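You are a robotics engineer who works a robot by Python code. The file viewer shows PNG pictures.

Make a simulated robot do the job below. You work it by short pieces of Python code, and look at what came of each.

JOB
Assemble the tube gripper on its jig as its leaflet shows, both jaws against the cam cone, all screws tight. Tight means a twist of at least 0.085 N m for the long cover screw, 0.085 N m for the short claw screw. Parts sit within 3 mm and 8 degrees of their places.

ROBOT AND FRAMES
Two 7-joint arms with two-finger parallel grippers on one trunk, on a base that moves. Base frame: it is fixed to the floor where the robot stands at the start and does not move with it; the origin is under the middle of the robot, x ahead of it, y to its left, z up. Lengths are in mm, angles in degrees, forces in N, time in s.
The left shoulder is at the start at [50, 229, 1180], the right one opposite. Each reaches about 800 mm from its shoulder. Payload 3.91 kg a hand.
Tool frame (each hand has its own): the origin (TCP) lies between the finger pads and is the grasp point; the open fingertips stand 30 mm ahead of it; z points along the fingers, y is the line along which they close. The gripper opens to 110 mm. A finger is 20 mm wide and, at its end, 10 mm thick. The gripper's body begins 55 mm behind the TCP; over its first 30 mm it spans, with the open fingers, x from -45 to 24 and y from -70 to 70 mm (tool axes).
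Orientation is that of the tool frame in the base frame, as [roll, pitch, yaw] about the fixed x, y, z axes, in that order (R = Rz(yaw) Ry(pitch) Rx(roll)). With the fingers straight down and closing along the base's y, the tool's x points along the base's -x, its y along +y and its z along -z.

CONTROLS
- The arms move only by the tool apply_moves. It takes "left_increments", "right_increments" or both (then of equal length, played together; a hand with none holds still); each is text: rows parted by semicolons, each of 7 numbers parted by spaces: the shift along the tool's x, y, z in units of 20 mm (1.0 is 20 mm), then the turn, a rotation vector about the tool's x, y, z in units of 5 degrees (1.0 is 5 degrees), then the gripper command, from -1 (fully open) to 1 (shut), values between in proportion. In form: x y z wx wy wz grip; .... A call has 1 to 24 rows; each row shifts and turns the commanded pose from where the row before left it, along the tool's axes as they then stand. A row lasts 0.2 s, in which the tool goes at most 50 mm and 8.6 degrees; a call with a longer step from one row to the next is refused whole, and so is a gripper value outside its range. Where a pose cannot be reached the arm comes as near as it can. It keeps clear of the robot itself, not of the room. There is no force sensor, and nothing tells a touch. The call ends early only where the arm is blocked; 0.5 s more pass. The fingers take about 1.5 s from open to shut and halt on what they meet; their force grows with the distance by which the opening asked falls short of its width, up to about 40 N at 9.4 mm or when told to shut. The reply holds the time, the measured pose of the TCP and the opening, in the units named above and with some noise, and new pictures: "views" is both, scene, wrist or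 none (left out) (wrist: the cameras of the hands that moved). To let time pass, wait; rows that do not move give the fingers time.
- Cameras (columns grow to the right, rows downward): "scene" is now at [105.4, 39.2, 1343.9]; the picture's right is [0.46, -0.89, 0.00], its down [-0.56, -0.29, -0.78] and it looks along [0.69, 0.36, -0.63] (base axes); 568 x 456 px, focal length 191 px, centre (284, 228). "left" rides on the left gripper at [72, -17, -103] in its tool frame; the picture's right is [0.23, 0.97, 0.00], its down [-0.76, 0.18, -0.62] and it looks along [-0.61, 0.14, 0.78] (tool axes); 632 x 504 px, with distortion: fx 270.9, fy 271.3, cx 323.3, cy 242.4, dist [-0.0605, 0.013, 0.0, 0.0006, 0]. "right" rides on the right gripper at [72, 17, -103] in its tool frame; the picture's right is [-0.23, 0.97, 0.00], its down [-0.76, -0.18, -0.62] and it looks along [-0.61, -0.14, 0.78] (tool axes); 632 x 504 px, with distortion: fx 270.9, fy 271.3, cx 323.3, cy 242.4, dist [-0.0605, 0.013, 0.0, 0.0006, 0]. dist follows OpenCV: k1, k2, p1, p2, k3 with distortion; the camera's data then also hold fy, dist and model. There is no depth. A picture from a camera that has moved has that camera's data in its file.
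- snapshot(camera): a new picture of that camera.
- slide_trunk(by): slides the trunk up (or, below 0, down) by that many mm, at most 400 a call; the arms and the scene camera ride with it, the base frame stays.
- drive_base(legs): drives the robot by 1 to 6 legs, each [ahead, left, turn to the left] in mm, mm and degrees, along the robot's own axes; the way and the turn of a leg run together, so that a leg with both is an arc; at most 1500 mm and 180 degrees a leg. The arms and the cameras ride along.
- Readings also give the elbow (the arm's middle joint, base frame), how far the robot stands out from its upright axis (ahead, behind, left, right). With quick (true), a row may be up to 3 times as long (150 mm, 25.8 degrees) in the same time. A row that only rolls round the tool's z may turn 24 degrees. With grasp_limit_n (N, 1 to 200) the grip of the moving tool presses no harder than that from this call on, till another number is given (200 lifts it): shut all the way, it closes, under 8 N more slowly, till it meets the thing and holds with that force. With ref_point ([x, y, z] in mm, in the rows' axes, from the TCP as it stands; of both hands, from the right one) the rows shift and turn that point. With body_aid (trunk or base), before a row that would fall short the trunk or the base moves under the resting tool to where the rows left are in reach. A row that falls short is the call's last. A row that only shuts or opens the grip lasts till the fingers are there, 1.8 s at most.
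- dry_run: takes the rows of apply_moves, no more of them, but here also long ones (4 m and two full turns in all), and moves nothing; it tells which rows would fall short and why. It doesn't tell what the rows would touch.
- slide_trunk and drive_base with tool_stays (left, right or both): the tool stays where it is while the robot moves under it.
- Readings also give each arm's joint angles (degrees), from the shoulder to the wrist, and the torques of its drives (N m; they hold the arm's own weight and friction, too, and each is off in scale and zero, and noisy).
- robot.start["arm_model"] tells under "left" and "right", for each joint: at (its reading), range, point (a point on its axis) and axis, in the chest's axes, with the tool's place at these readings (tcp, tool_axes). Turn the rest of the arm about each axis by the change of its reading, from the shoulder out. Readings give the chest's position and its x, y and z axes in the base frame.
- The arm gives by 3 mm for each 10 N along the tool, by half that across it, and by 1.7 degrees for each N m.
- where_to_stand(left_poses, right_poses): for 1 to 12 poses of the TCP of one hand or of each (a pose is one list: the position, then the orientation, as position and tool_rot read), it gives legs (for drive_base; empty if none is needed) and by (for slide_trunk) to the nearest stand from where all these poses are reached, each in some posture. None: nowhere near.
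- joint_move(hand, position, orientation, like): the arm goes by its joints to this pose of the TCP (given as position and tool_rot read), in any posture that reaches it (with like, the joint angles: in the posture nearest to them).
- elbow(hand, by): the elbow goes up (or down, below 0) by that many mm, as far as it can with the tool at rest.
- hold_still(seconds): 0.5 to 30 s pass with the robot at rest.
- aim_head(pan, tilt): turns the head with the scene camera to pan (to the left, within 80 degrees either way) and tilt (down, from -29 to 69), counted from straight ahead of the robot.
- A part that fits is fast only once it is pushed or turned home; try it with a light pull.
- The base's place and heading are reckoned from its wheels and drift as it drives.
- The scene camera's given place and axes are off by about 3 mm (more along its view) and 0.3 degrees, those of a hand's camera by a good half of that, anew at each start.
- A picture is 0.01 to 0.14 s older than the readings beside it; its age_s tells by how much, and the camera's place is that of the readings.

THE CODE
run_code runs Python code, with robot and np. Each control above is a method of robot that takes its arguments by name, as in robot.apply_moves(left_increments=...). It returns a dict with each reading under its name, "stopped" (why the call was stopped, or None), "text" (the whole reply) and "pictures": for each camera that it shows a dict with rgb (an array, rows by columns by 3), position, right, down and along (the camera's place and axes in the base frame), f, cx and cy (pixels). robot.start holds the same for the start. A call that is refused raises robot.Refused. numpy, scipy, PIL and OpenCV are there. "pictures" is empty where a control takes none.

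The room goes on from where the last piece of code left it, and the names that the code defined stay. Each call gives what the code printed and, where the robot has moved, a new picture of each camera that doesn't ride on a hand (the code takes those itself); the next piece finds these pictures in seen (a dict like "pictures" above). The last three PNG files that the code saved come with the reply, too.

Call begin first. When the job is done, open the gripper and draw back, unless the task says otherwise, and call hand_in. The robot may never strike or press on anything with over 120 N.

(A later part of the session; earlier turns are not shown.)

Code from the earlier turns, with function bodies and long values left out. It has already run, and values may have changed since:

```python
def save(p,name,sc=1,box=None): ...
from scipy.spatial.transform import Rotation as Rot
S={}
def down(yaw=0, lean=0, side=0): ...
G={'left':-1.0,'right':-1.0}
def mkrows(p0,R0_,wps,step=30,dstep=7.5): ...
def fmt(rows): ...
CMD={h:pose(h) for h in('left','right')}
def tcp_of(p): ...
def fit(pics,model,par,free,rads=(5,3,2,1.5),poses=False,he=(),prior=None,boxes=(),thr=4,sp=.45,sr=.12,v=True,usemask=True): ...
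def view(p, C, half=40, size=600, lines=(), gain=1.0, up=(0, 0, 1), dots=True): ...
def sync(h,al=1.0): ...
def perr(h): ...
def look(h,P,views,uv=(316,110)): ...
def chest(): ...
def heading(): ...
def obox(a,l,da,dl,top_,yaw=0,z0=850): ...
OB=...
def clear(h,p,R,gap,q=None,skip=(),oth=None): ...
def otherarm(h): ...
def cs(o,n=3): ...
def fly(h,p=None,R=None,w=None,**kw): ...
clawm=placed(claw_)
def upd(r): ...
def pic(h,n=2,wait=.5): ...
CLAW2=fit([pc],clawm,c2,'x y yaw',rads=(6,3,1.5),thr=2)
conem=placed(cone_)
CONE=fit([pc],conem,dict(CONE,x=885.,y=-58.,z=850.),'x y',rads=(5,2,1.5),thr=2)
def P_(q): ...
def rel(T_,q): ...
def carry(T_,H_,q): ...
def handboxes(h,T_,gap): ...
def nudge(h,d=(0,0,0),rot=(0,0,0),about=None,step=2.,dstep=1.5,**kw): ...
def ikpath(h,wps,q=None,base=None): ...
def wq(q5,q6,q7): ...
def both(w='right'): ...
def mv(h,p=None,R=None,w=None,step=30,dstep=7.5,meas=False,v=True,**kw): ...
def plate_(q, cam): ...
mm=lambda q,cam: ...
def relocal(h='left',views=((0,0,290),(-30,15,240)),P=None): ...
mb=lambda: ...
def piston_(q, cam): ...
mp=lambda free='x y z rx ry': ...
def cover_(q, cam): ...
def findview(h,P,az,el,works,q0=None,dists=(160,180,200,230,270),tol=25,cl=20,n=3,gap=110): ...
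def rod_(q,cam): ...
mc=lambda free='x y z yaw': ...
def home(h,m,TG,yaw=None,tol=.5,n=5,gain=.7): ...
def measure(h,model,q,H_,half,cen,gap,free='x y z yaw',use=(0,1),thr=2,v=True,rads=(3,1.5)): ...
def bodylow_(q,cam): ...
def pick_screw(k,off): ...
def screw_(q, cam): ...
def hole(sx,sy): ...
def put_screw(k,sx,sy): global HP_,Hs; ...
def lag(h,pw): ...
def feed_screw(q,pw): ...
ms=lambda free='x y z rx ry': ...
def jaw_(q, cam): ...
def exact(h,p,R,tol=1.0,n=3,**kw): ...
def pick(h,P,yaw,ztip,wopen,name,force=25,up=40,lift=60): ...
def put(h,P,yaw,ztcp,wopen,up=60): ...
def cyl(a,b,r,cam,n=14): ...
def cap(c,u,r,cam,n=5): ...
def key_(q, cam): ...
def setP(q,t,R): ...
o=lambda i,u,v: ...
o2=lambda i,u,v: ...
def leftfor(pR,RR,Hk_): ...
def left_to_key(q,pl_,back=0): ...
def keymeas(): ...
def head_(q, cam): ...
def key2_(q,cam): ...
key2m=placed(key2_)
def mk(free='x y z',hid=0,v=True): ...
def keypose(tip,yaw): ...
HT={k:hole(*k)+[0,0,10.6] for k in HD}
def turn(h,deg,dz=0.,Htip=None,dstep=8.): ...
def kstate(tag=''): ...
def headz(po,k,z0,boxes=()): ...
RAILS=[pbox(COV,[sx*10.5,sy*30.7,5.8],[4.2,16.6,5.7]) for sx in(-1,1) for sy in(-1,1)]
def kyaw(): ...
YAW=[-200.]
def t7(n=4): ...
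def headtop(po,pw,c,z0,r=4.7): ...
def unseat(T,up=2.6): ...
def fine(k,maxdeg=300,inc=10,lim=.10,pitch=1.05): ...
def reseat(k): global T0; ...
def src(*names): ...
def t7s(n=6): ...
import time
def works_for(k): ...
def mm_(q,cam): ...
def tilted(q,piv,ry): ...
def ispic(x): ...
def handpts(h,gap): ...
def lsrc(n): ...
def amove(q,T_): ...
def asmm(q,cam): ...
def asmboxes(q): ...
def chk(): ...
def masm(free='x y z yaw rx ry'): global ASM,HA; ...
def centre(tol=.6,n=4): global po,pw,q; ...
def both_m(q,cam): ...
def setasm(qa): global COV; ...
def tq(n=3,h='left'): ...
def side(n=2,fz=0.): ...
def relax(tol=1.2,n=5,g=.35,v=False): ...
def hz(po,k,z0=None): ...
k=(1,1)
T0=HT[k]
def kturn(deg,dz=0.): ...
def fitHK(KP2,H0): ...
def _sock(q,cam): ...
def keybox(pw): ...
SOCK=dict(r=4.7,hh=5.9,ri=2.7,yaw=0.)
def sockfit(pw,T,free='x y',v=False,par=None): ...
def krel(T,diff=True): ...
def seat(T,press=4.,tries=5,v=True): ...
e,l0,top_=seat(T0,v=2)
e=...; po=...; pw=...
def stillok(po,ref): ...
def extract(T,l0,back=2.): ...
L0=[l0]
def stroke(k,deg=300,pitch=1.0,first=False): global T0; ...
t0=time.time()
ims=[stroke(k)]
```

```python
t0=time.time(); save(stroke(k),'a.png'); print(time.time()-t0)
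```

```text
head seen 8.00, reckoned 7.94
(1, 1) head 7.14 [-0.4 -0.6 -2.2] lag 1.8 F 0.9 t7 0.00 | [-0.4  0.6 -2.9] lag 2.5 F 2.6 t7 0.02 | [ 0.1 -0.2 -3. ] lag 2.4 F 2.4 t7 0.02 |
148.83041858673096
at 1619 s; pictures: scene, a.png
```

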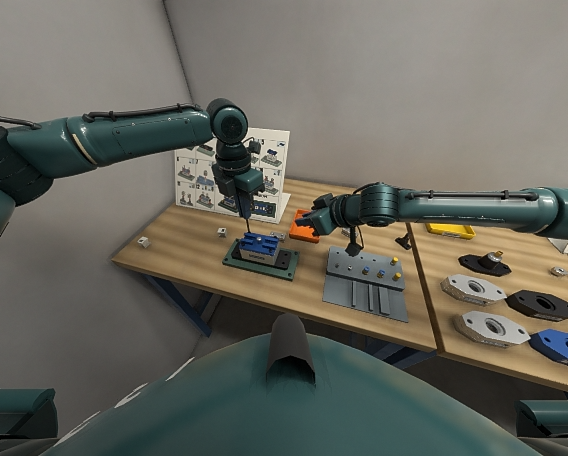

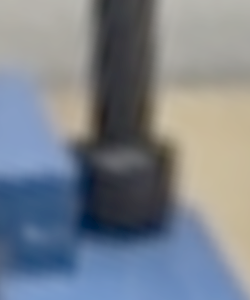

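```python
t0=time.time(); save(stroke(k),'a.png'); print(time.time()-t0)
```

```text
head seen 6.87, reckoned 7.14
   missed [-0.   0.2  1.3] [-0.14  0.11  0.24] lag 4.2
   missed [0.2 0.1 1.8] [-0.19 -1.25 -3.2 ] lag 0.6
(1, 1) head 6.15 [-0.6 -0.4 -2.9] lag 0.6 F 0.2 t7 0.00 | [-0.6  0.2 -2.6] lag 3.6 F 0.6 t7 -0.03 | [-0.2 -0.3 -2.8] lag 3.4 F 1.1 t7 -0.03 |
344.18103551864624
at 1670 s; pictures: scene, a.png
```

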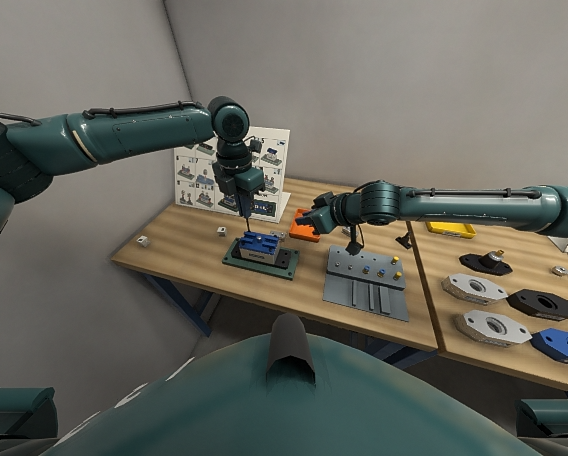

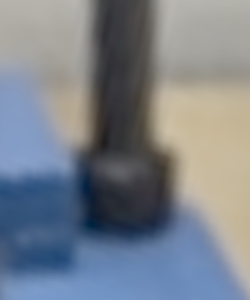

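```python
def seat(T,press=4.,tries=5,v=True):
    for a in range(tries):
        e,pw,po=krel(T); nudge('left',[-e[0],-e[1],3.4-e[2]],step=2); tr=[]
        for i in range(12):
            e,pw,po=krel(T); r=np.hypot(*e[:2]); tr.append(e.round(1))
            if e[2]>1.5 or i==0: top_=po
            if r<.5 and e[2]<1.9 or i==11: break
            nudge('left',[-.65*e[0],-.65*e[1],-np.clip(e[2]-1.1,-.5,1.)],step=1)
        l0=lag('left',pw)
        nudge('left',[0,0,-e[2]-press],step=.8); e,pw,po=krel(T,False); r=np.hypot(*e[:2])
        if v>1: print('   ',*tr)
        if r<1.0 and e[2]<-.3 or r<2 and e[2]<-1.5: return e,l0,top_
        print('   missed',tr[-1],e.round(2),'lag',round(lag('left',pw)-l0,1)); nudge('left',[0,0,lag('left',pw)-l0+3],step=2)
    raise Exception('key not seated')
def reseat(k,first=False):
    global T0
    T0=HT[k]
    if not first:
        po=extract(T0,L0[0]); z=hz(po,k); print('   head seen %.2f, reckoned %.2f'%(z-929.55,T0[2]-929.55))
    kturn(100-YAW[0]); e,L0[0],top_=seat(T0); print('seat',e.round(1))
def fine(k,lim=.2,ymin=-215,pitch=1.0):
    log=[]; t=0; n=0
    while YAW[0]>ymin:
        inc=10 if t>-.06 else (6 if t>-.14 else 4)
        kturn(-inc,-pitch*inc/360); HT[k]=HT[k]-[0,0,pitch*inc/360]; x=S['left_joint torques'][6]; F,t=side(2 if t>-.06 else 5); n+=1
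        log.append('%d:%.2f/%.2f'%(YAW[0],x,t))
        if np.linalg.norm(F)>3.5: relax(); log.append('(F %.1f)'%np.linalg.norm(F))
        if n in(4,8):
            e,pw,po=krel(HT[k],False); dl=lag('left',pw)-L0[0]; log.append('[z %.1f lag %.1f]'%(e[2],dl))
            if dl<3.5: nudge('left',[0,0,dl-4.5],step=1)
        if t<-lim: break
    e,pw,po=krel(HT[k],False); print(*log); print('end',e.round(1),'lag %.1f'%(lag('left',pw)-L0[0]),side(6),'head %.2f'%(HT[k][2]-929.55)); return view(po,hole(*k)+[0,0,7],(10,12),250,gain=1.7)
t0=time.time(); reseat(k); print(time.time()-t0)
```

```text
head seen 6.39, reckoned 6.15
seat [-0.3 -0.8 -3.3]
170.43975520133972
at 1693 s; pictures: scene
```

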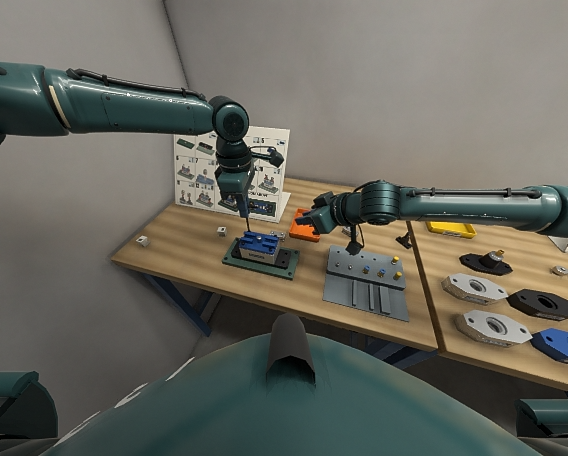

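```python
t0=time.time(); save(fine(k),'a.png'); print(time.time()-t0)
```

```text
90:-0.02/0.01 80:-0.01/0.01 70:-0.07/0.04 60:-0.06/-0.03 [z -2.7 lag 1.3] 50:-0.01/-0.04 40:-0.06/0.01 30:0.03/0.01 20:-0.03/0.01 [z -2.5 lag 4.7] 10:-0.04/0.03 0:-0.07/0.02 -10:-0.03/0.00 -20:-0.01/0.01 -30:-0.04/0.00 -40:-0.04/-0.01 -50:0.03/0.01 -60:-0.04/-0.04 -70:-0.06/0.04 -80:0.00/0.00 -90:-0.06/0.00 -100:-0.01/-0.03 -110:-0.02/-0.02 -120:0.00/-0.01 -130:-0.06/0.00 -140:-0.03/0.00 -150:-0.01/-0.01 -160:-0.03/-0.01 -170:-0.07/-0.06 -180:-0.08/-0.08 -186:-0.11/-0.05 -196:-0.16/-0.12 -202:-0.19/-0.10 -208:-0.19/-0.13 -214:-0.18/-0.11 -220:-0.15/-0.14
end [-0.8 -0.5 -2.9] lag 4.3 (array([-1.48, -0.1 ]), np.float64(-0.105)) head 5.26
149.13067030906677
at 1746 s; pictures: scene, a.png
```

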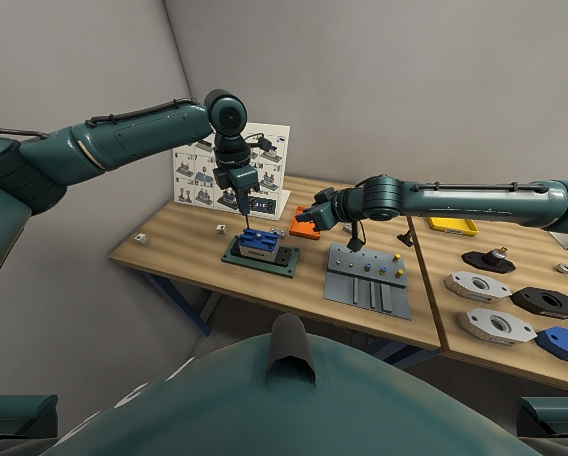

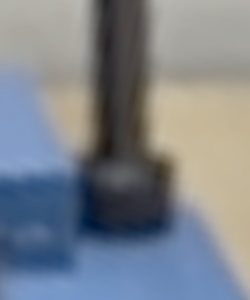

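```python
def reseat(k,first=False,yaw=None,back=2.):
    global T0
    T0=HT[k]; y0=YAW[0]
    if not first:
        po=extract(T0,L0[0],back); z=hz(po,k); print('   head seen %.2f, reckoned %.2f'%(z-929.55,T0[2]-929.55))
    if yaw is None: yaw=y0+60*np.floor((102-y0)/60)
    kturn(yaw-YAW[0]); e,L0[0],top_=seat(T0); print('seat',e.round(1),YAW)
HT[k][2]=929.55+5.7
t0=time.time(); reseat(k,yaw=20,back=3.5); print(time.time()-t0)
```

```text
head seen 5.73, reckoned 5.70
seat [-0.2 -0.2 -0.3] [20.0]
155.04787039756775
at 1769 s; pictures: scene
```

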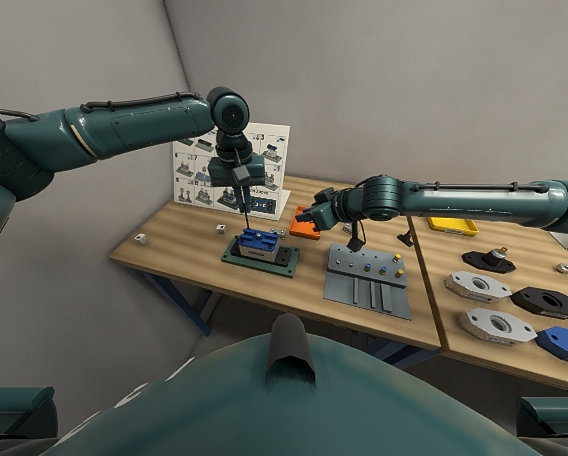

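```python
def fine(k,lim=.19,ymin=-205,pitch=.9,inc0=10,pz=None):
    log=[]; t=0; n=0; ts=[]
    while YAW[0]>ymin:
        inc=inc0 if t>-.06 else (7 if t>-.15 else 4)
        dz=pitch*inc/360*(t>-.06); kturn(-inc,-dz); HT[k]=HT[k]-[0,0,dz]; x=S['left_joint torques'][6]; F,t=side(2 if t>-.06 else 5); n+=1
        log.append('%d:%.2f/%.2f'%(YAW[0],x,t)); ts.append(t)
        if np.linalg.norm(F)>3.5: relax(); log.append('(F %.1f)'%np.linalg.norm(F))
        if n in(1,5):
            e,pw,po=krel(HT[k],False); dl=lag('left',pw)-L0[0]; log.append('[z %.1f lag %.1f]'%(e[2],dl))
            if dl<3.5: nudge('left',[0,0,dl-4.5],step=1)
        if t<-lim-.04 or np.mean(ts[-2:])<-lim or x<-.36: break
    e,pw,po=krel(HT[k],False); print(*log); print('end',e.round(1),'lag %.1f'%(lag('left',pw)-L0[0]),side(6),'head %.2f'%(HT[k][2]-929.55)); return view(po,hole(*k)+[0,0,7],(10,12),250,gain=1.7)
t0=time.time(); save(fine(k,inc0=6,ymin=-100),'a.png'); print(time.time()-t0)
```

```text
14:-0.08/-0.01 [z -0.2 lag 3.8] 8:-0.05/0.00 2:-0.03/0.01 -4:-0.05/0.00 -10:-0.08/-0.01 [z -0.3 lag 3.7] -16:-0.04/-0.01 -22:0.05/0.02 -28:-0.04/-0.01 -34:-0.04/-0.01 -40:-0.24/-0.19 -44:-0.25/-0.17 -48:-0.25/-0.15 -52:-0.25/-0.19 -56:-0.24/-0.16 -60:-0.27/-0.21 -64:-0.30/-0.19
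end [ 0.7 -0.8 -2.5] lag 1.5 (array([-0.26,  0.19]), np.float64(-0.15333333333333335)) head 5.55
95.74569773674011
at 1796 s; pictures: scene, a.png
```

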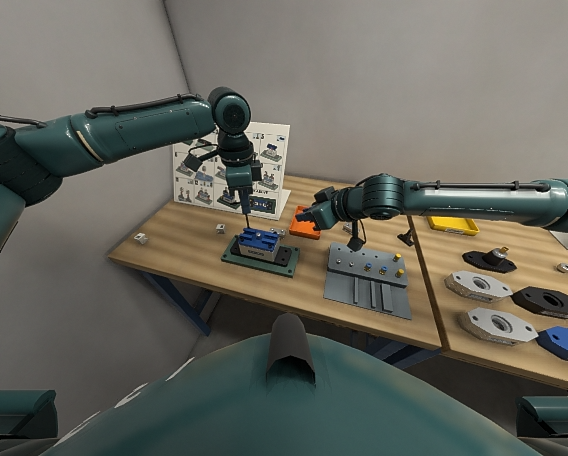

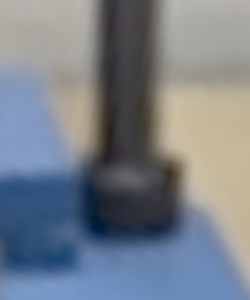

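```python
TIGHT={(-1,-1):.2,(1,1):.2}
def goto_screw(k2,back=4.):
    global k,T0
    extract(HT[k],L0[0],back); nudge('left',[0,0,952-HT[k][2]],step=4)
    k=k2; T0=HT[k]; p_,R_=keypose(np.r_[T0[:2],957],YAW[0]); fly('left',p_,R_,cl=5,step=12); nudge('left',[0,0,T0[2]+8-957],step=3)
t0=time.time(); goto_screw((-1,1)); print(time.time()-t0)
save(stroke(k,315,.9,first=True),'a.png'); print(time.time()-t0)
```

```text
52.67251491546631
(-1, 1) head 8.81 [ 0.6  0.  -0.4] lag 3.6 F 1.3 t7 -0.01 | [ 0.1 -0.2  0.5] lag 4.5 F 0.7 t7 0.01 | [-0.  -0.3 -1. ] lag 3.0 F 0.6 t7 0.00 |
207.16897821426392
at 1831 s; pictures: scene, a.png
```

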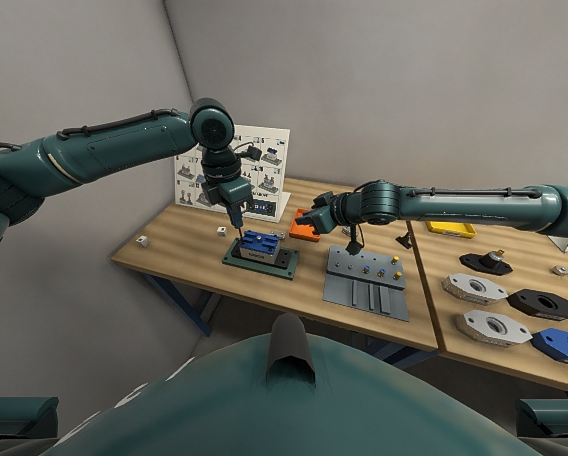

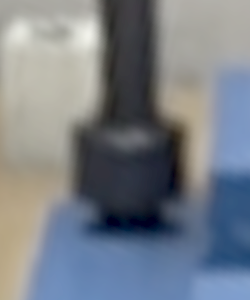

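```python
t0=time.time(); save(stroke(k,315,.9),'a.png'); print(time.time()-t0)
```

```text
head seen 8.96, reckoned 8.81
(-1, 1) head 8.11 [ 0.5 -0.2 -2.9] lag 1.1 F 1.0 t7 0.00 | [ 0.2 -0.2 -2.5] lag 3.7 F 0.4 t7 -0.00 | [-0.1 -0.6 -3.7] lag 2.5 F 1.6 t7 -0.01 |
231.43446111679077
at 1868 s; pictures: scene, a.png
```

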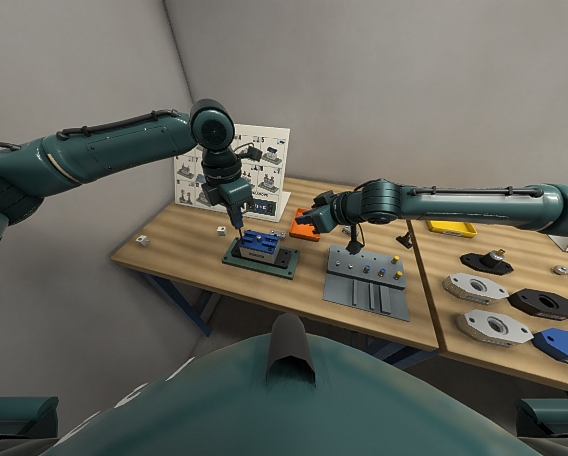

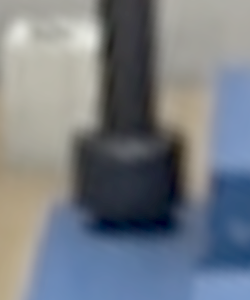

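```python
t0=time.time(); save(stroke(k,315,.9),'a.png'); print(time.time()-t0)
```

```text
head seen 8.08, reckoned 8.11
(-1, 1) head 7.30 [ 0.4 -0.  -0.9] lag 2.9 F 0.8 t7 0.01 | [ 0.   0.  -2.4] lag 1.4 F 0.5 t7 0.02 | [ 0.2 -0.5 -3.9] lag 1.8 F 0.3 t7 0.02 |
206.04501628875732
at 1902 s; pictures: scene, a.png
```

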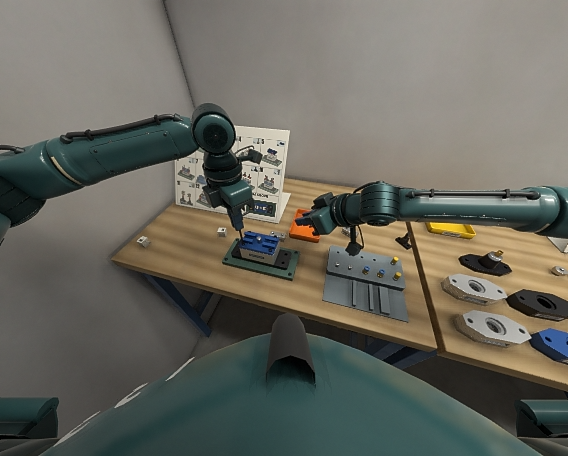

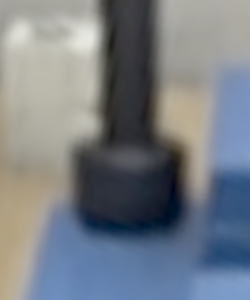

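```python
t0=time.time(); save(stroke(k,315,.9),'a.png'); print(time.time()-t0)
```

```text
head seen 6.81, reckoned 7.30
(-1, 1) head 6.22 [ 0.5 -0.3 -3.3] lag 0.5 F 0.7 t7 0.01 | [ 0.1 -0.2 -2.9] lag 3.7 F 2.7 t7 -0.01 | [ 0.2 -0.5 -3.4] lag 3.2 F 0.8 t7 0.03 |
185.21433687210083
at 1935 s; pictures: scene, a.png
```

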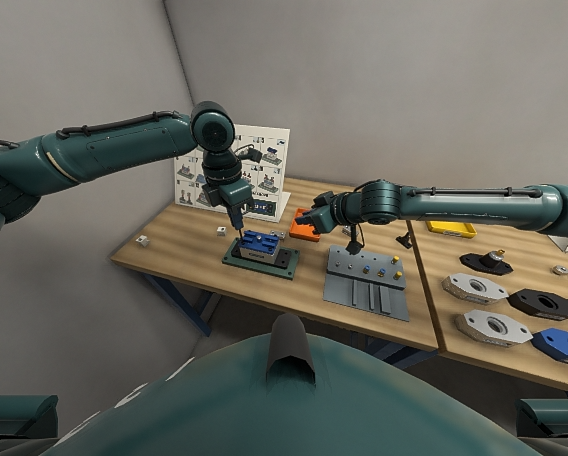

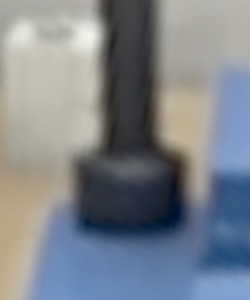

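```python
t0=time.time(); reseat(k,yaw=100); print(time.time()-t0)
```

```text
head seen 6.46, reckoned 6.22
seat [ 0.5 -0.2 -0.9] [100.0]
216.06056880950928
at 1964 s; pictures: scene
```

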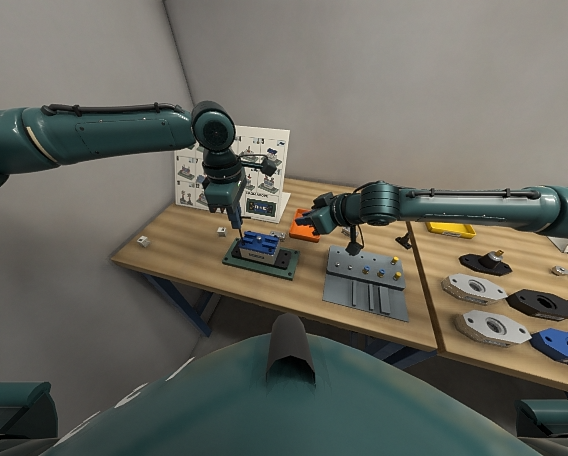

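```python
t0=time.time(); save(fine(k,inc0=12,ymin=-218),'a.png'); print(time.time()-t0)
```

```text
88:-0.05/-0.02 [z -1.2 lag 2.8] 76:-0.03/0.01 64:0.01/0.00 52:-0.04/0.04 40:-0.03/0.01 [z -0.6 lag 5.2] 28:-0.04/0.02 16:-0.06/0.06 4:-0.05/0.01 -8:-0.03/0.02 -20:-0.02/0.01 -32:-0.02/-0.02 -44:-0.03/-0.02 -56:-0.03/-0.00 -68:-0.04/-0.01 -80:0.01/0.03 -92:-0.03/-0.00 -104:-0.03/0.01 -116:-0.04/-0.04 -128:-0.09/-0.07 -135:-0.11/-0.04 -147:-0.13/-0.12 -154:-0.17/-0.11 -161:-0.24/-0.12 -168:-0.21/-0.12 -175:-0.22/-0.14 -182:-0.28/-0.17 -186:-0.26/-0.11 -193:-0.29/-0.16 -197:-0.32/-0.23
end [ 0.2 -0.6 -3.4] lag 2.3 (array([ 1.26, -1.43]), np.float64(-0.1366666666666667)) head 5.62
173.8688931465149
at 2013 s; pictures: scene, a.png
```

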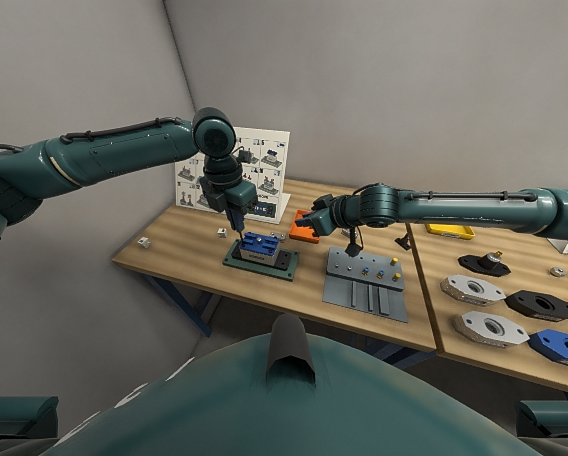

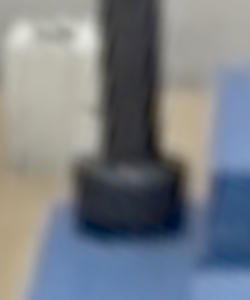

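```python
TIGHT[k]=.2
t0=time.time()
extract(HT[k],L0[0],4.); nudge('left',[0,0,952-HT[k][2]],step=4)
fly('right',[706,-2,985],down(62,50),cl=15); print(S['right_joint angles'])
k=(1,-1); T0=HT[k]; kturn(100-YAW[0])
for y in (100,40,-20,-80,-140,-215):
    p_,R_=keypose(HT[k]+[0,0,-10],y); c=[x for x in clear('left',p_,R_,5,np.array(S['left_joint angles']),(),otherarm('left')) if x[2]!='stack']; print(y,cs(c[:1]),end='; ')
fly('left',*keypose(np.r_[T0[:2],957],YAW[0]),cl=5,step=12); nudge('left',[0,0,T0[2]+8-957],step=3)
e,pw,po=krel(T0); print(e,hz(po,k)-929.55,time.time()-t0); save(po,'a.png')
```

```text
[89.7, 52.0, -102.7, 123.0, 49.3, -36.8, 44.4]
100 key-other arm 61; 40 cam-other arm 52; -20 body-other arm 43; -80 body-other arm 43; -140 body-other arm 33; -215 body-other arm 48; [ 0.71 -0.06  8.07] 9.086703901053056 80.29921913146973
at 2036 s; pictures: scene, a.png
```

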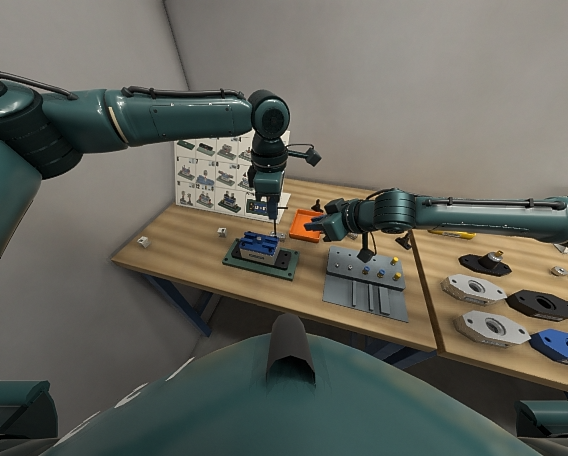

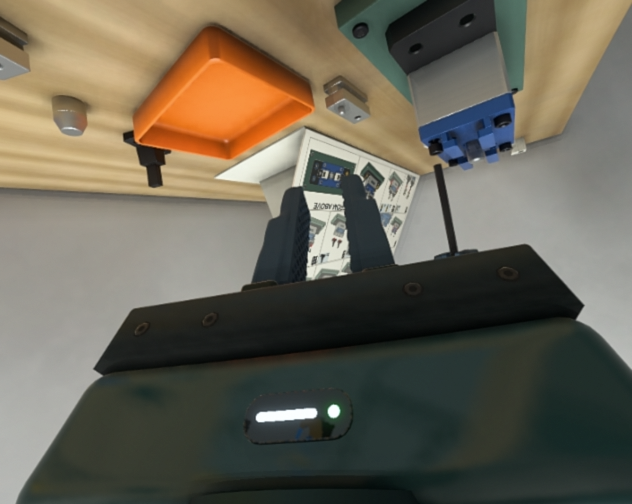

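```python
HT[k][2]=929.55+9.45
t0=time.time(); save(stroke(k,315,.9,first=True),'a.png'); print(time.time()-t0)
```

```text
(1, -1) head 8.66 [-0.1 -0.1 -1. ] lag 3.0 F 0.9 t7 -0.01 | [-0.4 -0.5 -1.3] lag 2.7 F 0.5 t7 0.01 | [-0.5 -0.7 -0.7] lag 3.3 F 0.7 t7 0.01 |
162.05119514465332
at 2057 s; pictures: scene, a.png
```

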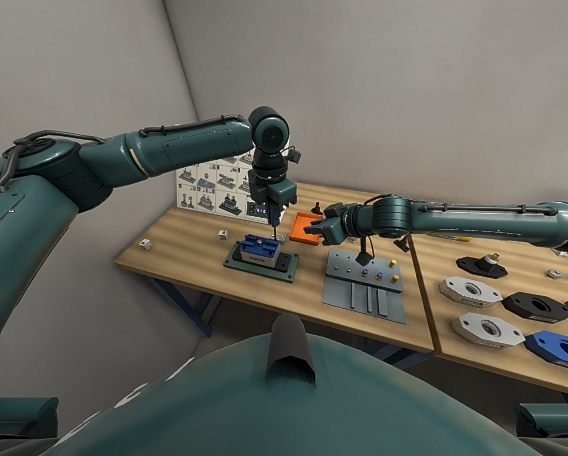

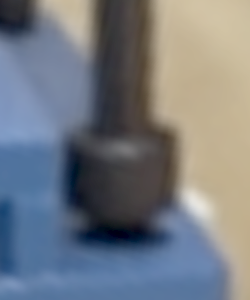

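```python
t0=time.time(); save(stroke(k,315,.9),'a.png'); print(time.time()-t0,S['left_joint angles'],S['right_joint angles'],S['chest position'])
```

```text
head seen 8.31, reckoned 8.66
(1, -1) head 7.66 [-0.3 -0.4 -0.4] lag 3.6 F 0.9 t7 0.00 | [-0.5 -0.3 -0.8] lag 3.2 F 1.1 t7 0.01 | [-0.4 -0.5 -0.6] lag 3.4 F 1.3 t7 -0.02 |
207.38275265693665 [90.0, 18.7, -85.9, 90.9, 90.0, -93.5, -157.8] [84.4, 51.5, -102.1, 121.4, 43.9, -35.6, 45.6] [235.1, 21.7, 1197.0]
at 2090 s; pictures: scene, a.png
```

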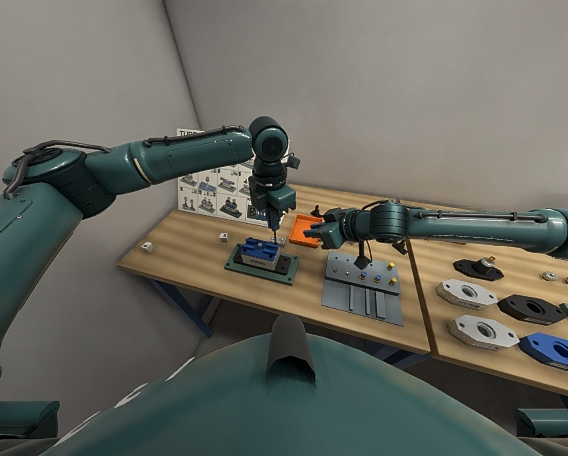

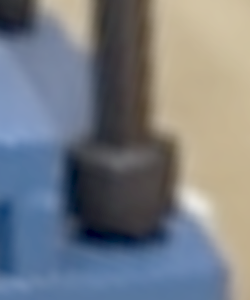

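```python
t0=time.time(); save(stroke(k,315,.9),'a.png'); print(time.time()-t0,S['left_joint angles'],S['right_joint angles'],S['chest position'])
```

```text
head seen 7.52, reckoned 7.66
(1, -1) head 6.79 [-0.2 -0.4 -3. ] lag 0.8 F 0.3 t7 0.00 | [-0.5 -0.6 -3.9] lag 2.4 F 1.0 t7 -0.01 | [-0.5 -0.6 -3. ] lag 3.3 F 0.4 t7 -0.02 |
230.4941210746765 [87.0, 18.2, -82.6, 90.9, 87.1, -96.1, -158.1] [84.5, 51.5, -102.1, 121.5, 44.0, -35.6, 45.6] [235.7, 22.6, 1196.8]
at 2125 s; pictures: scene, a.png
```

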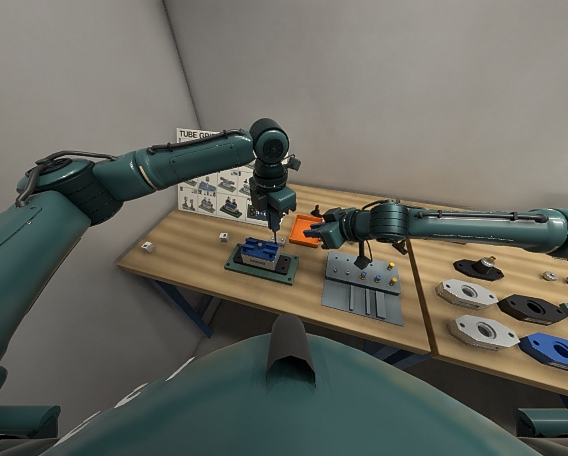

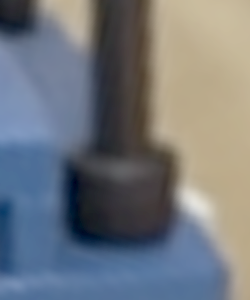

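```python
t0=time.time(); save(stroke(k,310,.9),'a.png'); print(time.time()-t0,S['left_joint angles'],S['right_joint angles'],S['chest position'])
```

```text
head seen 6.59, reckoned 6.79
(1, -1) head 5.89 [-0.3 -0.3 -3. ] lag 0.4 F 0.4 t7 0.01 | [-0.6 -0.1 -3. ] lag 3.3 F 0.4 t7 0.01 | [-0.5 -0.7 -3.1] lag 3.2 F 1.7 t7 0.00 |
195.52406430244446 [85.2, 18.3, -82.2, 91.0, 85.5, -95.8, -153.3] [82.9, 51.2, -102.2, 120.8, 41.9, -35.0, 46.2] [235.4, 22.1, 1206.2]
at 2156 s; pictures: scene, a.png
```

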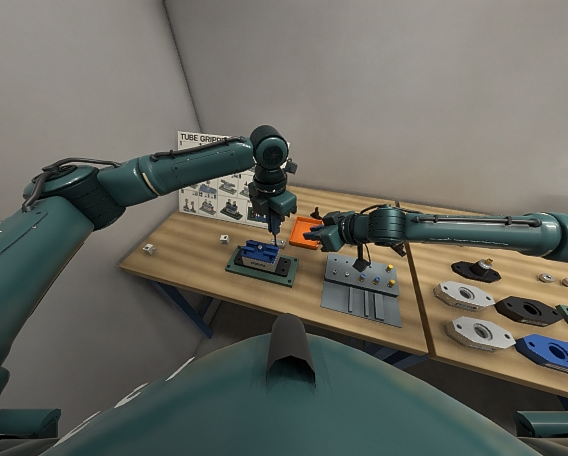

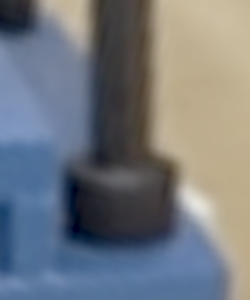

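```python
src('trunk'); lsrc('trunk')
t0=time.time(); po=extract(HT[k],L0[0],2.); print(hz(po,k)-929.55); nudge('left',[0,0,12],step=3)
r=upd(robot.slide_trunk(by=-35,tool_stays='both')); print(S['chest position'],perr('left'),perr('right'))
sync('left'); sync('right')
reseat(k,first=True,yaw=100); print(time.time()-t0,S['chest position'])
```

```text
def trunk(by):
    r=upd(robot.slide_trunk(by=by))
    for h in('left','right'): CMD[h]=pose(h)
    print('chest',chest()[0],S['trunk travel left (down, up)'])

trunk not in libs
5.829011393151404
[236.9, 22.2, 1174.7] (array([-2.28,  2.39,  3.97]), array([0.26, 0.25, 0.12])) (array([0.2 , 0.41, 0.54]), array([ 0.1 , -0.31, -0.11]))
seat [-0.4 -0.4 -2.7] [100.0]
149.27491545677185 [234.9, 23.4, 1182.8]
at 2182 s; pictures: scene
```

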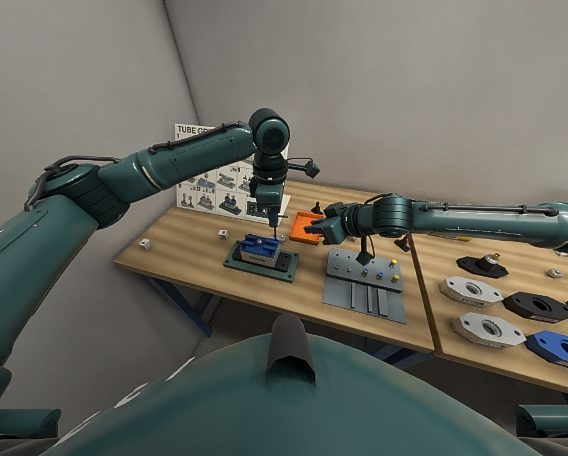

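```python
t0=time.time(); save(fine(k,inc0=12,ymin=-218),'a.png'); print(time.time()-t0,S['chest position'])
```

```text
88:-0.01/0.04 [z -3.3 lag 0.7] 76:-0.09/-0.01 64:-0.04/-0.00 52:-0.05/0.01 40:-0.02/0.03 [z -3.4 lag 4.5] 28:-0.03/0.00 16:-0.02/0.02 4:-0.06/0.00 -8:-0.06/-0.01 -20:-0.01/0.02 -32:-0.04/0.01 -44:-0.02/-0.02 -56:-0.04/-0.04 -68:-0.03/-0.02 -80:-0.04/0.01 -92:-0.03/0.00 -104:-0.06/-0.04 -116:-0.10/-0.06 -128:-0.13/-0.09 -135:-0.15/-0.09 -142:-0.16/-0.10 -149:-0.08/-0.10 -156:-0.17/-0.19 -160:-0.20/-0.13 -167:-0.21/-0.17 -171:-0.19/-0.18 -175:-0.23/-0.19 -179:-0.25/-0.20
end [-0.7 -1.8 -3.1] lag 4.7 (array([ 0.41, -0.05]), np.float64(-0.14833333333333334)) head 5.32
343.6649639606476 [236.0, 22.9, 1183.2]
at 2230 s; pictures: scene, a.png
```

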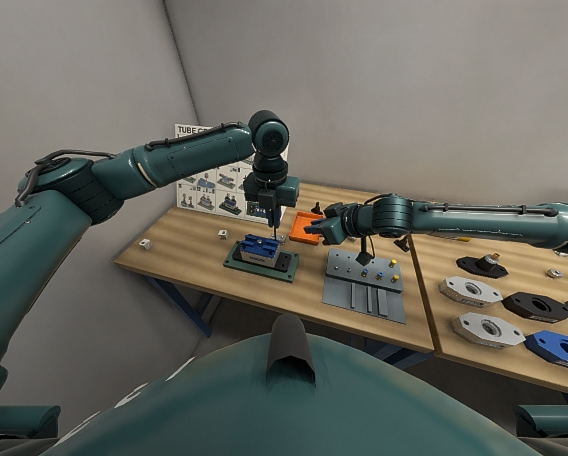

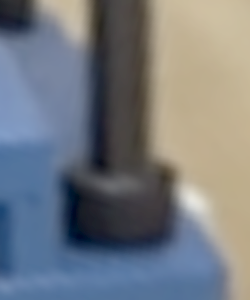

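```python
TIGHT[k]=.2; HT[k][2]=929.55+5.6
t0=time.time()
extract(HT[k],L0[0],4.); nudge('left',[0,0,952-HT[k][2]],step=4)
k=(-1,-1); HT[k][2]=929.55+5.7; T0=HT[k]; kturn(30-YAW[0])
fly('left',*keypose(np.r_[T0[:2],957],YAW[0]),cl=5,step=12); nudge('left',[0,0,T0[2]+8-957],step=3)
print(time.time()-t0)
```

```text
101.45530390739441
at 2248 s; pictures: scene
```

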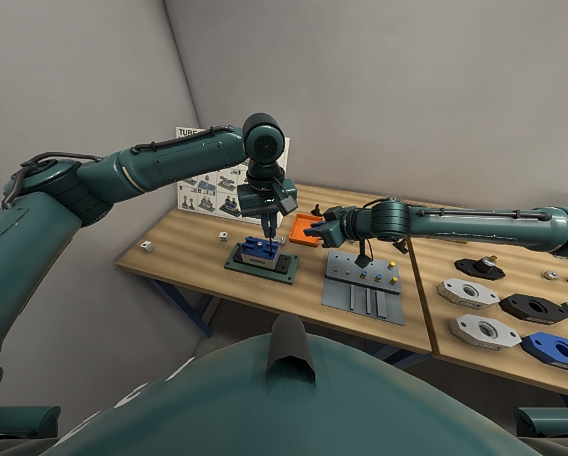

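```python
t0=time.time(); reseat(k,first=True,yaw=30); print(time.time()-t0)
save(fine(k,inc0=6,ymin=-120,lim=.17),'a.png'); print(time.time()-t0)
```

```text
seat [-0.3  0.1 -0.9] [30.0]
99.7732412815094
24:-0.08/-0.04 [z -0.7 lag 2.8] 18:-0.04/-0.04 12:-0.08/-0.01 6:-0.04/-0.01 0:-0.06/0.01 [z -1.3 lag 4.0] -6:-0.05/-0.02 -12:-0.05/-0.01 -18:-0.23/-0.21
end [-0.1  0.6 -3.7] lag 1.5 (array([0.94, 1.02]), np.float64(-0.15666666666666668)) head 5.58
322.7002692222595
at 2268 s; pictures: scene, a.png
```

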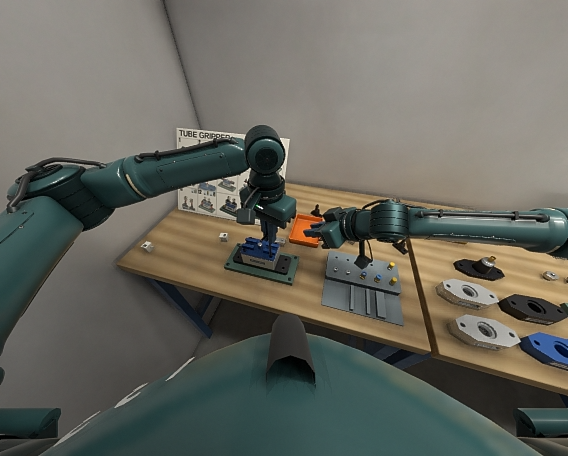

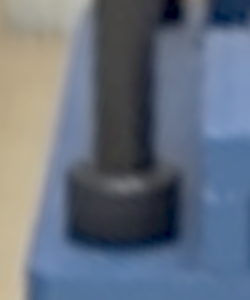

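```python
t0=time.time()
extract(HT[k],L0[0],4.); nudge('left',[0,0,45],step=5)
fly('left',[660,215,1085],down(-40,10),cl=15); fly('left',[670,280,1060],down(-40,30),cl=15)
r=upd(robot.slide_trunk(by=-25,tool_stays='both')); sync('left'); sync('right')
print(S['left_joint angles'], chest()[0], heading())
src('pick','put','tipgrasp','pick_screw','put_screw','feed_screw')
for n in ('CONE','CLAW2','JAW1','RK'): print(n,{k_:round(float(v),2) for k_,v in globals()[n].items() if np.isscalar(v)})
print({k_:(b[0].round(),(2*b[2]).round()) for k_,b in OB.items()})
```

```text
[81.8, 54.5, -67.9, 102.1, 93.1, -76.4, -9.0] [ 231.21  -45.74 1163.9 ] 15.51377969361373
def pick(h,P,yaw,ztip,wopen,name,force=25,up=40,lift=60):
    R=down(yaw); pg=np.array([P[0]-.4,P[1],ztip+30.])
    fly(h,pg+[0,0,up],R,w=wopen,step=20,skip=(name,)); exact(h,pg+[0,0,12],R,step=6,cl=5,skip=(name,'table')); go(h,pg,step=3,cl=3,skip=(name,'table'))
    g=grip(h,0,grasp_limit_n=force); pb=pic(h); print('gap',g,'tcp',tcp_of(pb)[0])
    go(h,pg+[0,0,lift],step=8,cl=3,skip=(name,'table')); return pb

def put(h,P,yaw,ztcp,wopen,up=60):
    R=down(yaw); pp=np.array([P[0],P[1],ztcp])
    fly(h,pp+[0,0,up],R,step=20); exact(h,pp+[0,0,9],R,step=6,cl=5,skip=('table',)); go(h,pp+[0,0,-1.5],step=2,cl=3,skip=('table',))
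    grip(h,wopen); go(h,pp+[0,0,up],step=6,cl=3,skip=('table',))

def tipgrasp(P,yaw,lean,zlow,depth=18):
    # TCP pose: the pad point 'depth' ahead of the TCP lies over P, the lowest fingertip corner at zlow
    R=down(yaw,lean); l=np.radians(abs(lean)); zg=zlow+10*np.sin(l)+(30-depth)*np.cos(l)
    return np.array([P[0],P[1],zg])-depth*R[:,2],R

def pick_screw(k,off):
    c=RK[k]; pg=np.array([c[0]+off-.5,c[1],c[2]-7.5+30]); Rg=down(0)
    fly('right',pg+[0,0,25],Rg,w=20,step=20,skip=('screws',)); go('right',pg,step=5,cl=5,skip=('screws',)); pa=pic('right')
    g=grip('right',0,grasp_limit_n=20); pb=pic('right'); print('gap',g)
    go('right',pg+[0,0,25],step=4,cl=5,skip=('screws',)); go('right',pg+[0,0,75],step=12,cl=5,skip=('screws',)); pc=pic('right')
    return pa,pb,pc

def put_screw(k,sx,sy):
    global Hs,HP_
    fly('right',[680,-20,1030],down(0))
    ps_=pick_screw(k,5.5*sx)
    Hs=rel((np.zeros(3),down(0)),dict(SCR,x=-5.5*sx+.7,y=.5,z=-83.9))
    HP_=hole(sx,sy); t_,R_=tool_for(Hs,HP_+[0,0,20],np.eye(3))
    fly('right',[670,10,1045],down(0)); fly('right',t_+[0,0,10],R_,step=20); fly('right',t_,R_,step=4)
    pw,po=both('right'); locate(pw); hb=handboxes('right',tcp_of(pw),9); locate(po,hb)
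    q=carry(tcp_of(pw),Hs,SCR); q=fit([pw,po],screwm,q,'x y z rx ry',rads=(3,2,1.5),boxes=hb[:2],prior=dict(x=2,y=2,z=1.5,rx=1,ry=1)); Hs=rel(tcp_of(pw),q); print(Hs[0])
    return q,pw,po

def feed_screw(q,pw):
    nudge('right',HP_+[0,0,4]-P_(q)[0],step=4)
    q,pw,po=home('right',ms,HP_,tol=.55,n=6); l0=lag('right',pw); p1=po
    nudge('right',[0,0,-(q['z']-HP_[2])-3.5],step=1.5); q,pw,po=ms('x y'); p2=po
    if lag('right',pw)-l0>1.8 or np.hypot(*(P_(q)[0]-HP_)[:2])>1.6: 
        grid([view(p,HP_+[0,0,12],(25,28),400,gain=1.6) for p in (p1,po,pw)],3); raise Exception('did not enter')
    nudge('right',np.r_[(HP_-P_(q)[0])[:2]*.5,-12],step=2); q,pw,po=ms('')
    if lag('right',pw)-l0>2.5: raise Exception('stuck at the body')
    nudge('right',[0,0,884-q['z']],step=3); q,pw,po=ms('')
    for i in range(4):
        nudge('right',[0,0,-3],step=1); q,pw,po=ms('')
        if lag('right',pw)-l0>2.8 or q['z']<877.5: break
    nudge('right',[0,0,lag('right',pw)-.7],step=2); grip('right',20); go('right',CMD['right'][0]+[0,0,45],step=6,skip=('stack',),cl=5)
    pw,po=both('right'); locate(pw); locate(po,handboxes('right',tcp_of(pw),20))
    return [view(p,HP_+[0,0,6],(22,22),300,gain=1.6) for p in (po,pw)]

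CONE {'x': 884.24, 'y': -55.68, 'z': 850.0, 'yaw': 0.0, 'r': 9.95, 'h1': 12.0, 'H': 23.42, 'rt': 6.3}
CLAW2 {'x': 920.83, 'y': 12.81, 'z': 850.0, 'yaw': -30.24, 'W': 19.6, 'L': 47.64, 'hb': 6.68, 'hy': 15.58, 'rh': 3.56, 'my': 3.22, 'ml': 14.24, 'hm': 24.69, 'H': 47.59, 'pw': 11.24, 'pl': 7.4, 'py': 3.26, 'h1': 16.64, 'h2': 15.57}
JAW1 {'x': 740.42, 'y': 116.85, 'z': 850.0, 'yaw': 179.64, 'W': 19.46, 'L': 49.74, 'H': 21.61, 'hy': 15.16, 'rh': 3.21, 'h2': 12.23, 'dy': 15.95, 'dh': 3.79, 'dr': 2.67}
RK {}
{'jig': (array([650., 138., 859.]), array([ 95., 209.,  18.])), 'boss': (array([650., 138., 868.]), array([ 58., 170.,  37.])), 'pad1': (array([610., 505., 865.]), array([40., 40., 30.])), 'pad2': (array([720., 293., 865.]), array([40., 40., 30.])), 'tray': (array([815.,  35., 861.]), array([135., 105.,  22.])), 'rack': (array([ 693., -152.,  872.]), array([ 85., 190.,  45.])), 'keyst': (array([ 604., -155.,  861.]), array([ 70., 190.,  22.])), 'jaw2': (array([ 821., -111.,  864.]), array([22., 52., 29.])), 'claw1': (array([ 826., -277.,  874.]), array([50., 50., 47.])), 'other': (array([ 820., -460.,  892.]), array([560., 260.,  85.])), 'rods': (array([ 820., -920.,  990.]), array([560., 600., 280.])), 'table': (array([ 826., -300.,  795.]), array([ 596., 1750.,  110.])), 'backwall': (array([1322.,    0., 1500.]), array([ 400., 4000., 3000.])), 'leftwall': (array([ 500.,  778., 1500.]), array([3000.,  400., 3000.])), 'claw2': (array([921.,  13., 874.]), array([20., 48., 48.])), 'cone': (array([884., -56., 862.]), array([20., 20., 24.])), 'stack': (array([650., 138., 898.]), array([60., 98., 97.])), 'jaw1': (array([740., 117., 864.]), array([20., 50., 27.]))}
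at 2283 s; pictures: scene
```

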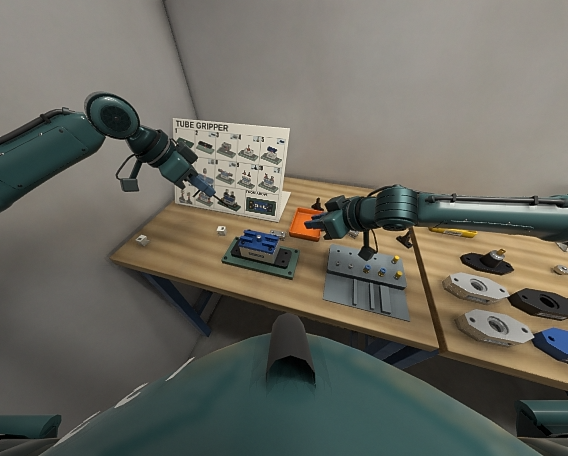

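```python
def dry(h,p,R):
    rows=mkrows(*CMD[h],[(np.array(p,float),R,G[h])],step=60,dstep=20); tx=robot.dry_run(**{h+'_increments':fmt(rows)})['text']; return 'OK' if 'every row is in reach' in tx else tx[:150].replace('\n',' ')
fly('right',[720,-50,1010],down(30,25),w=50,cl=15); print(S['right_joint angles'])
for nm,P,yl in (('cone',(884,-56,862),[(20,0),(20,15),(20,25),(20,35)]),('claw2',(921,13,875),[(-30,0),(-30,30),(60,20),(60,35)]),('jaw2',(821,-111,862),[(-30,0),(60,0),(150,0)]),('claw1',(826,-277,870),[(0,0),(45,0),(-45,0)])):
    for y,l in yl:
        R=down(y,l); p=np.array(P)-18*R[:,2]; q,e=ikpath('right',[(p+[0,0,60],R),(p,R)]); print(nm,y,l,q.round(),round(e,1),dry('right',p,R),'| up',dry('right',p+[0,0,50],R)[:20])
```

```text
[100.1, 45.0, -97.9, 117.6, 74.3, -73.1, 61.1]
cone 20 0 [  84.   15. -101.   41.   96.  -78.   21.] 31.5 OK | up OK
cone 20 15 [  85.   27. -101.   66.   82.  -64.   37.] 44.8 OK | up OK
cone 20 25 [  85.   33. -103.   77.   70.  -56.   49.] 43.0 OK | up OK
cone 20 35 [  83.   37. -104.   85.   54.  -50.   61.] 39.0 OK | up OK
claw2 -30 0 [ 83.  -8. -95.   2.  95. -83.  56.] -1 right hand would fall short: row 5 (row 5: the arm is stretched; short by 29.0 mm and 7.0 degrees; no clear posture reaches the last pose from here; i | up right hand would fal
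claw2 -30 30 [  83.   -1. -103.   35.   66.  -74.   89.] 22.4 OK | up OK
claw2 60 20 [ 82.  14. -94.  38.  97. -62. -22.] 36.4 OK | up OK
claw2 60 35 [ 79.  26. -92.  56.  97. -45. -19.] 40.7 OK | up OK
jaw2 -30 0 [  86.   35. -100.   75.   90.  -77.   85.] 32.2 OK | up OK
jaw2 60 0 [  88.   35. -105.   75.   93.  -74.   -5.] 34.4 OK | up OK
jaw2 150 0 [  88.   35. -104.   75.   93.  -75.  -95.] 34.3 OK | up OK
claw1 0 0 [  89.   57. -105.   80.   92.  -75.   39.] 32.6 OK | up OK
claw1 45 0 [  90.   56. -106.   80.   93.  -74.   -6.] 33.0 OK | up OK
claw1 -45 0 [  88.   57. -102.   80.   91.  -76.   84.] 31.7 OK | up OK
at 2284 s; pictures: scene
```

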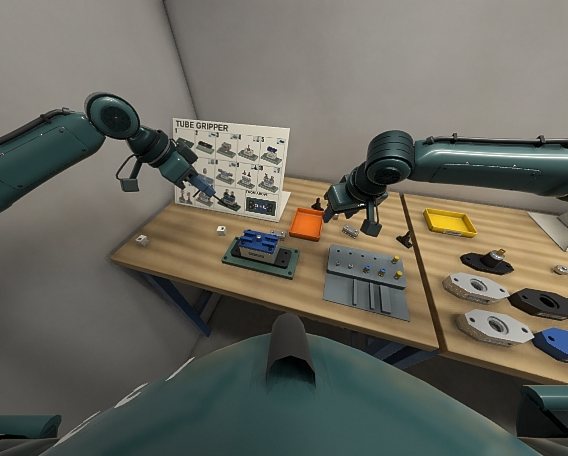

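```python
CP=look('right',[884,-56,862],[(30,25,200),(70,15,200),(0,15,190)])
cq=fit(CP,conem,CONE,'x y',rads=(5,3,2,1.5),thr=2)
cl2=fit(CP,clawm,CLAW2,'x y yaw',rads=(5,3,2,1.5),thr=2)
save(np.hstack([view(p,P_(cq)[0]+[0,0,12],(22,22),400,gain=1.4,lines=conem(cq,p['position'])) for p in CP]),'a.png')
save(np.hstack([view(p,P_(cl2)[0]+[0,0,22],(35,35),400,gain=1.8,lines=clawm(cl2,p['position'])) for p in CP]),'b.png')
```

```text
x=882.78(0.11) y=-55.19(0.09) | n [30, 30, 30] med px [0.43 0.46 0.37]
x=919.45(0.08) y=14.69(0.08) yaw=-29.45(0.34) | n [56, 87, 105] med px [0.59 0.49 0.32]
at 2294 s; pictures: scene, a.png, b.png
```

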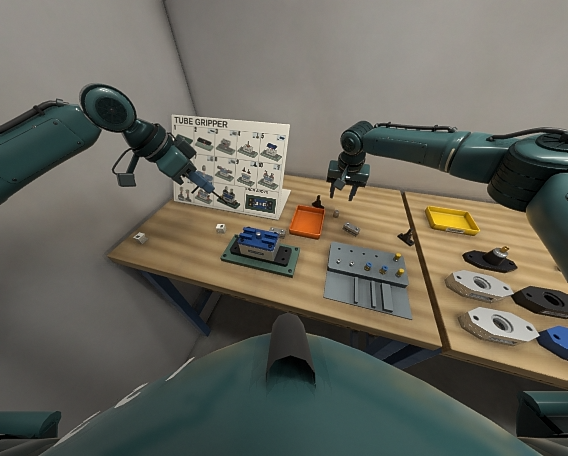

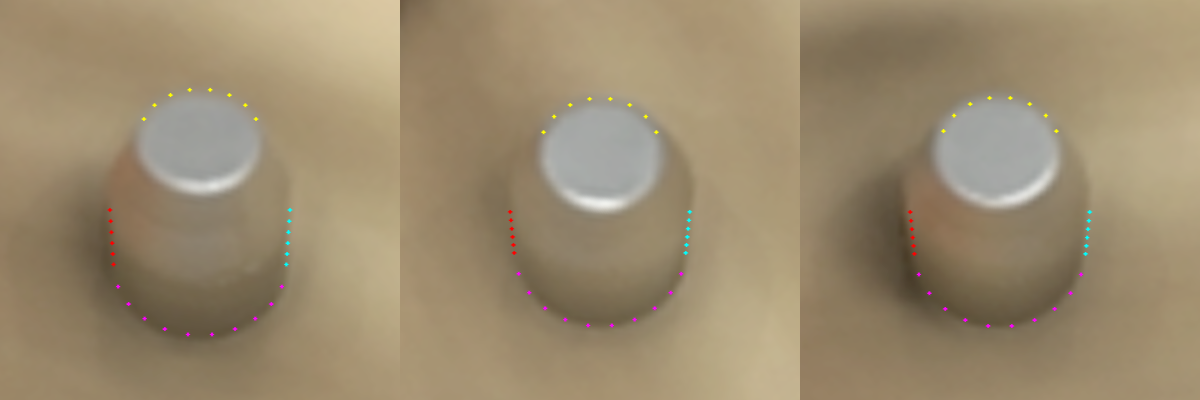

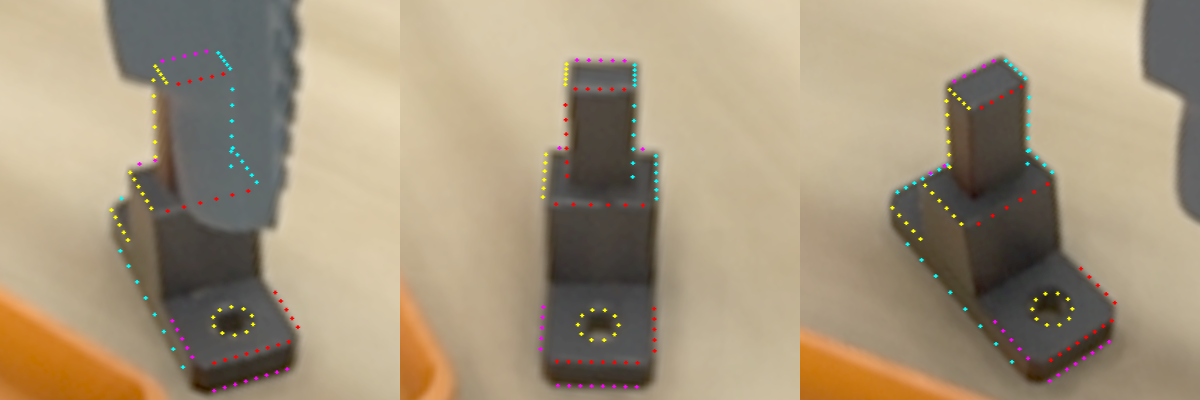

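```python
CONE=cq; CLAW2=cl2; OB['cone']=obox(CONE['x'],CONE['y'],20,20,874); OB['claw2']=obox(CLAW2['x'],CLAW2['y'],20,48,898,CLAW2['yaw'])
fly('right',[860,-55,935],down(60,8),w=38,cl=12)
pb=pick('right',(CONE['x']+.4,CONE['y']),70,853,38,'cone',force=30,up=32,lift=55)
pc_=pic('right'); print(S['right_joint angles'])
HC=rel(tcp_of(pb),CONE); print(HC[0])
qc=fit([pc_],conem,carry(tcp_of(pc_),HC,CONE),'x y',rads=(3,2,1.5),thr=2,boxes=handboxes('right',tcp_of(pc_),20)[:2]); print(rel(tcp_of(pc_),qc)[0])
save(np.hstack([view(p,P_(carry(tcp_of(p),HC,CONE))[0]+[0,0,12],(25,25),500,gain=1.5,lines=conem(carry(tcp_of(p),HC,CONE),p['position'])) for p in (pb,pc_)]),'a.png')
```

```text
gap 19.2 tcp [883.34 -55.05 882.96]
[89.8, 16.8, -101.1, 44.2, 97.8, -81.8, -27.8]
[ 0.39  0.6  32.96]
x=883.81(0.29) y=-55.30(0.20) | n [12] med px [0.24]
[ 0.83  0.19 32.96]
at 2309 s; pictures: scene, a.png
```

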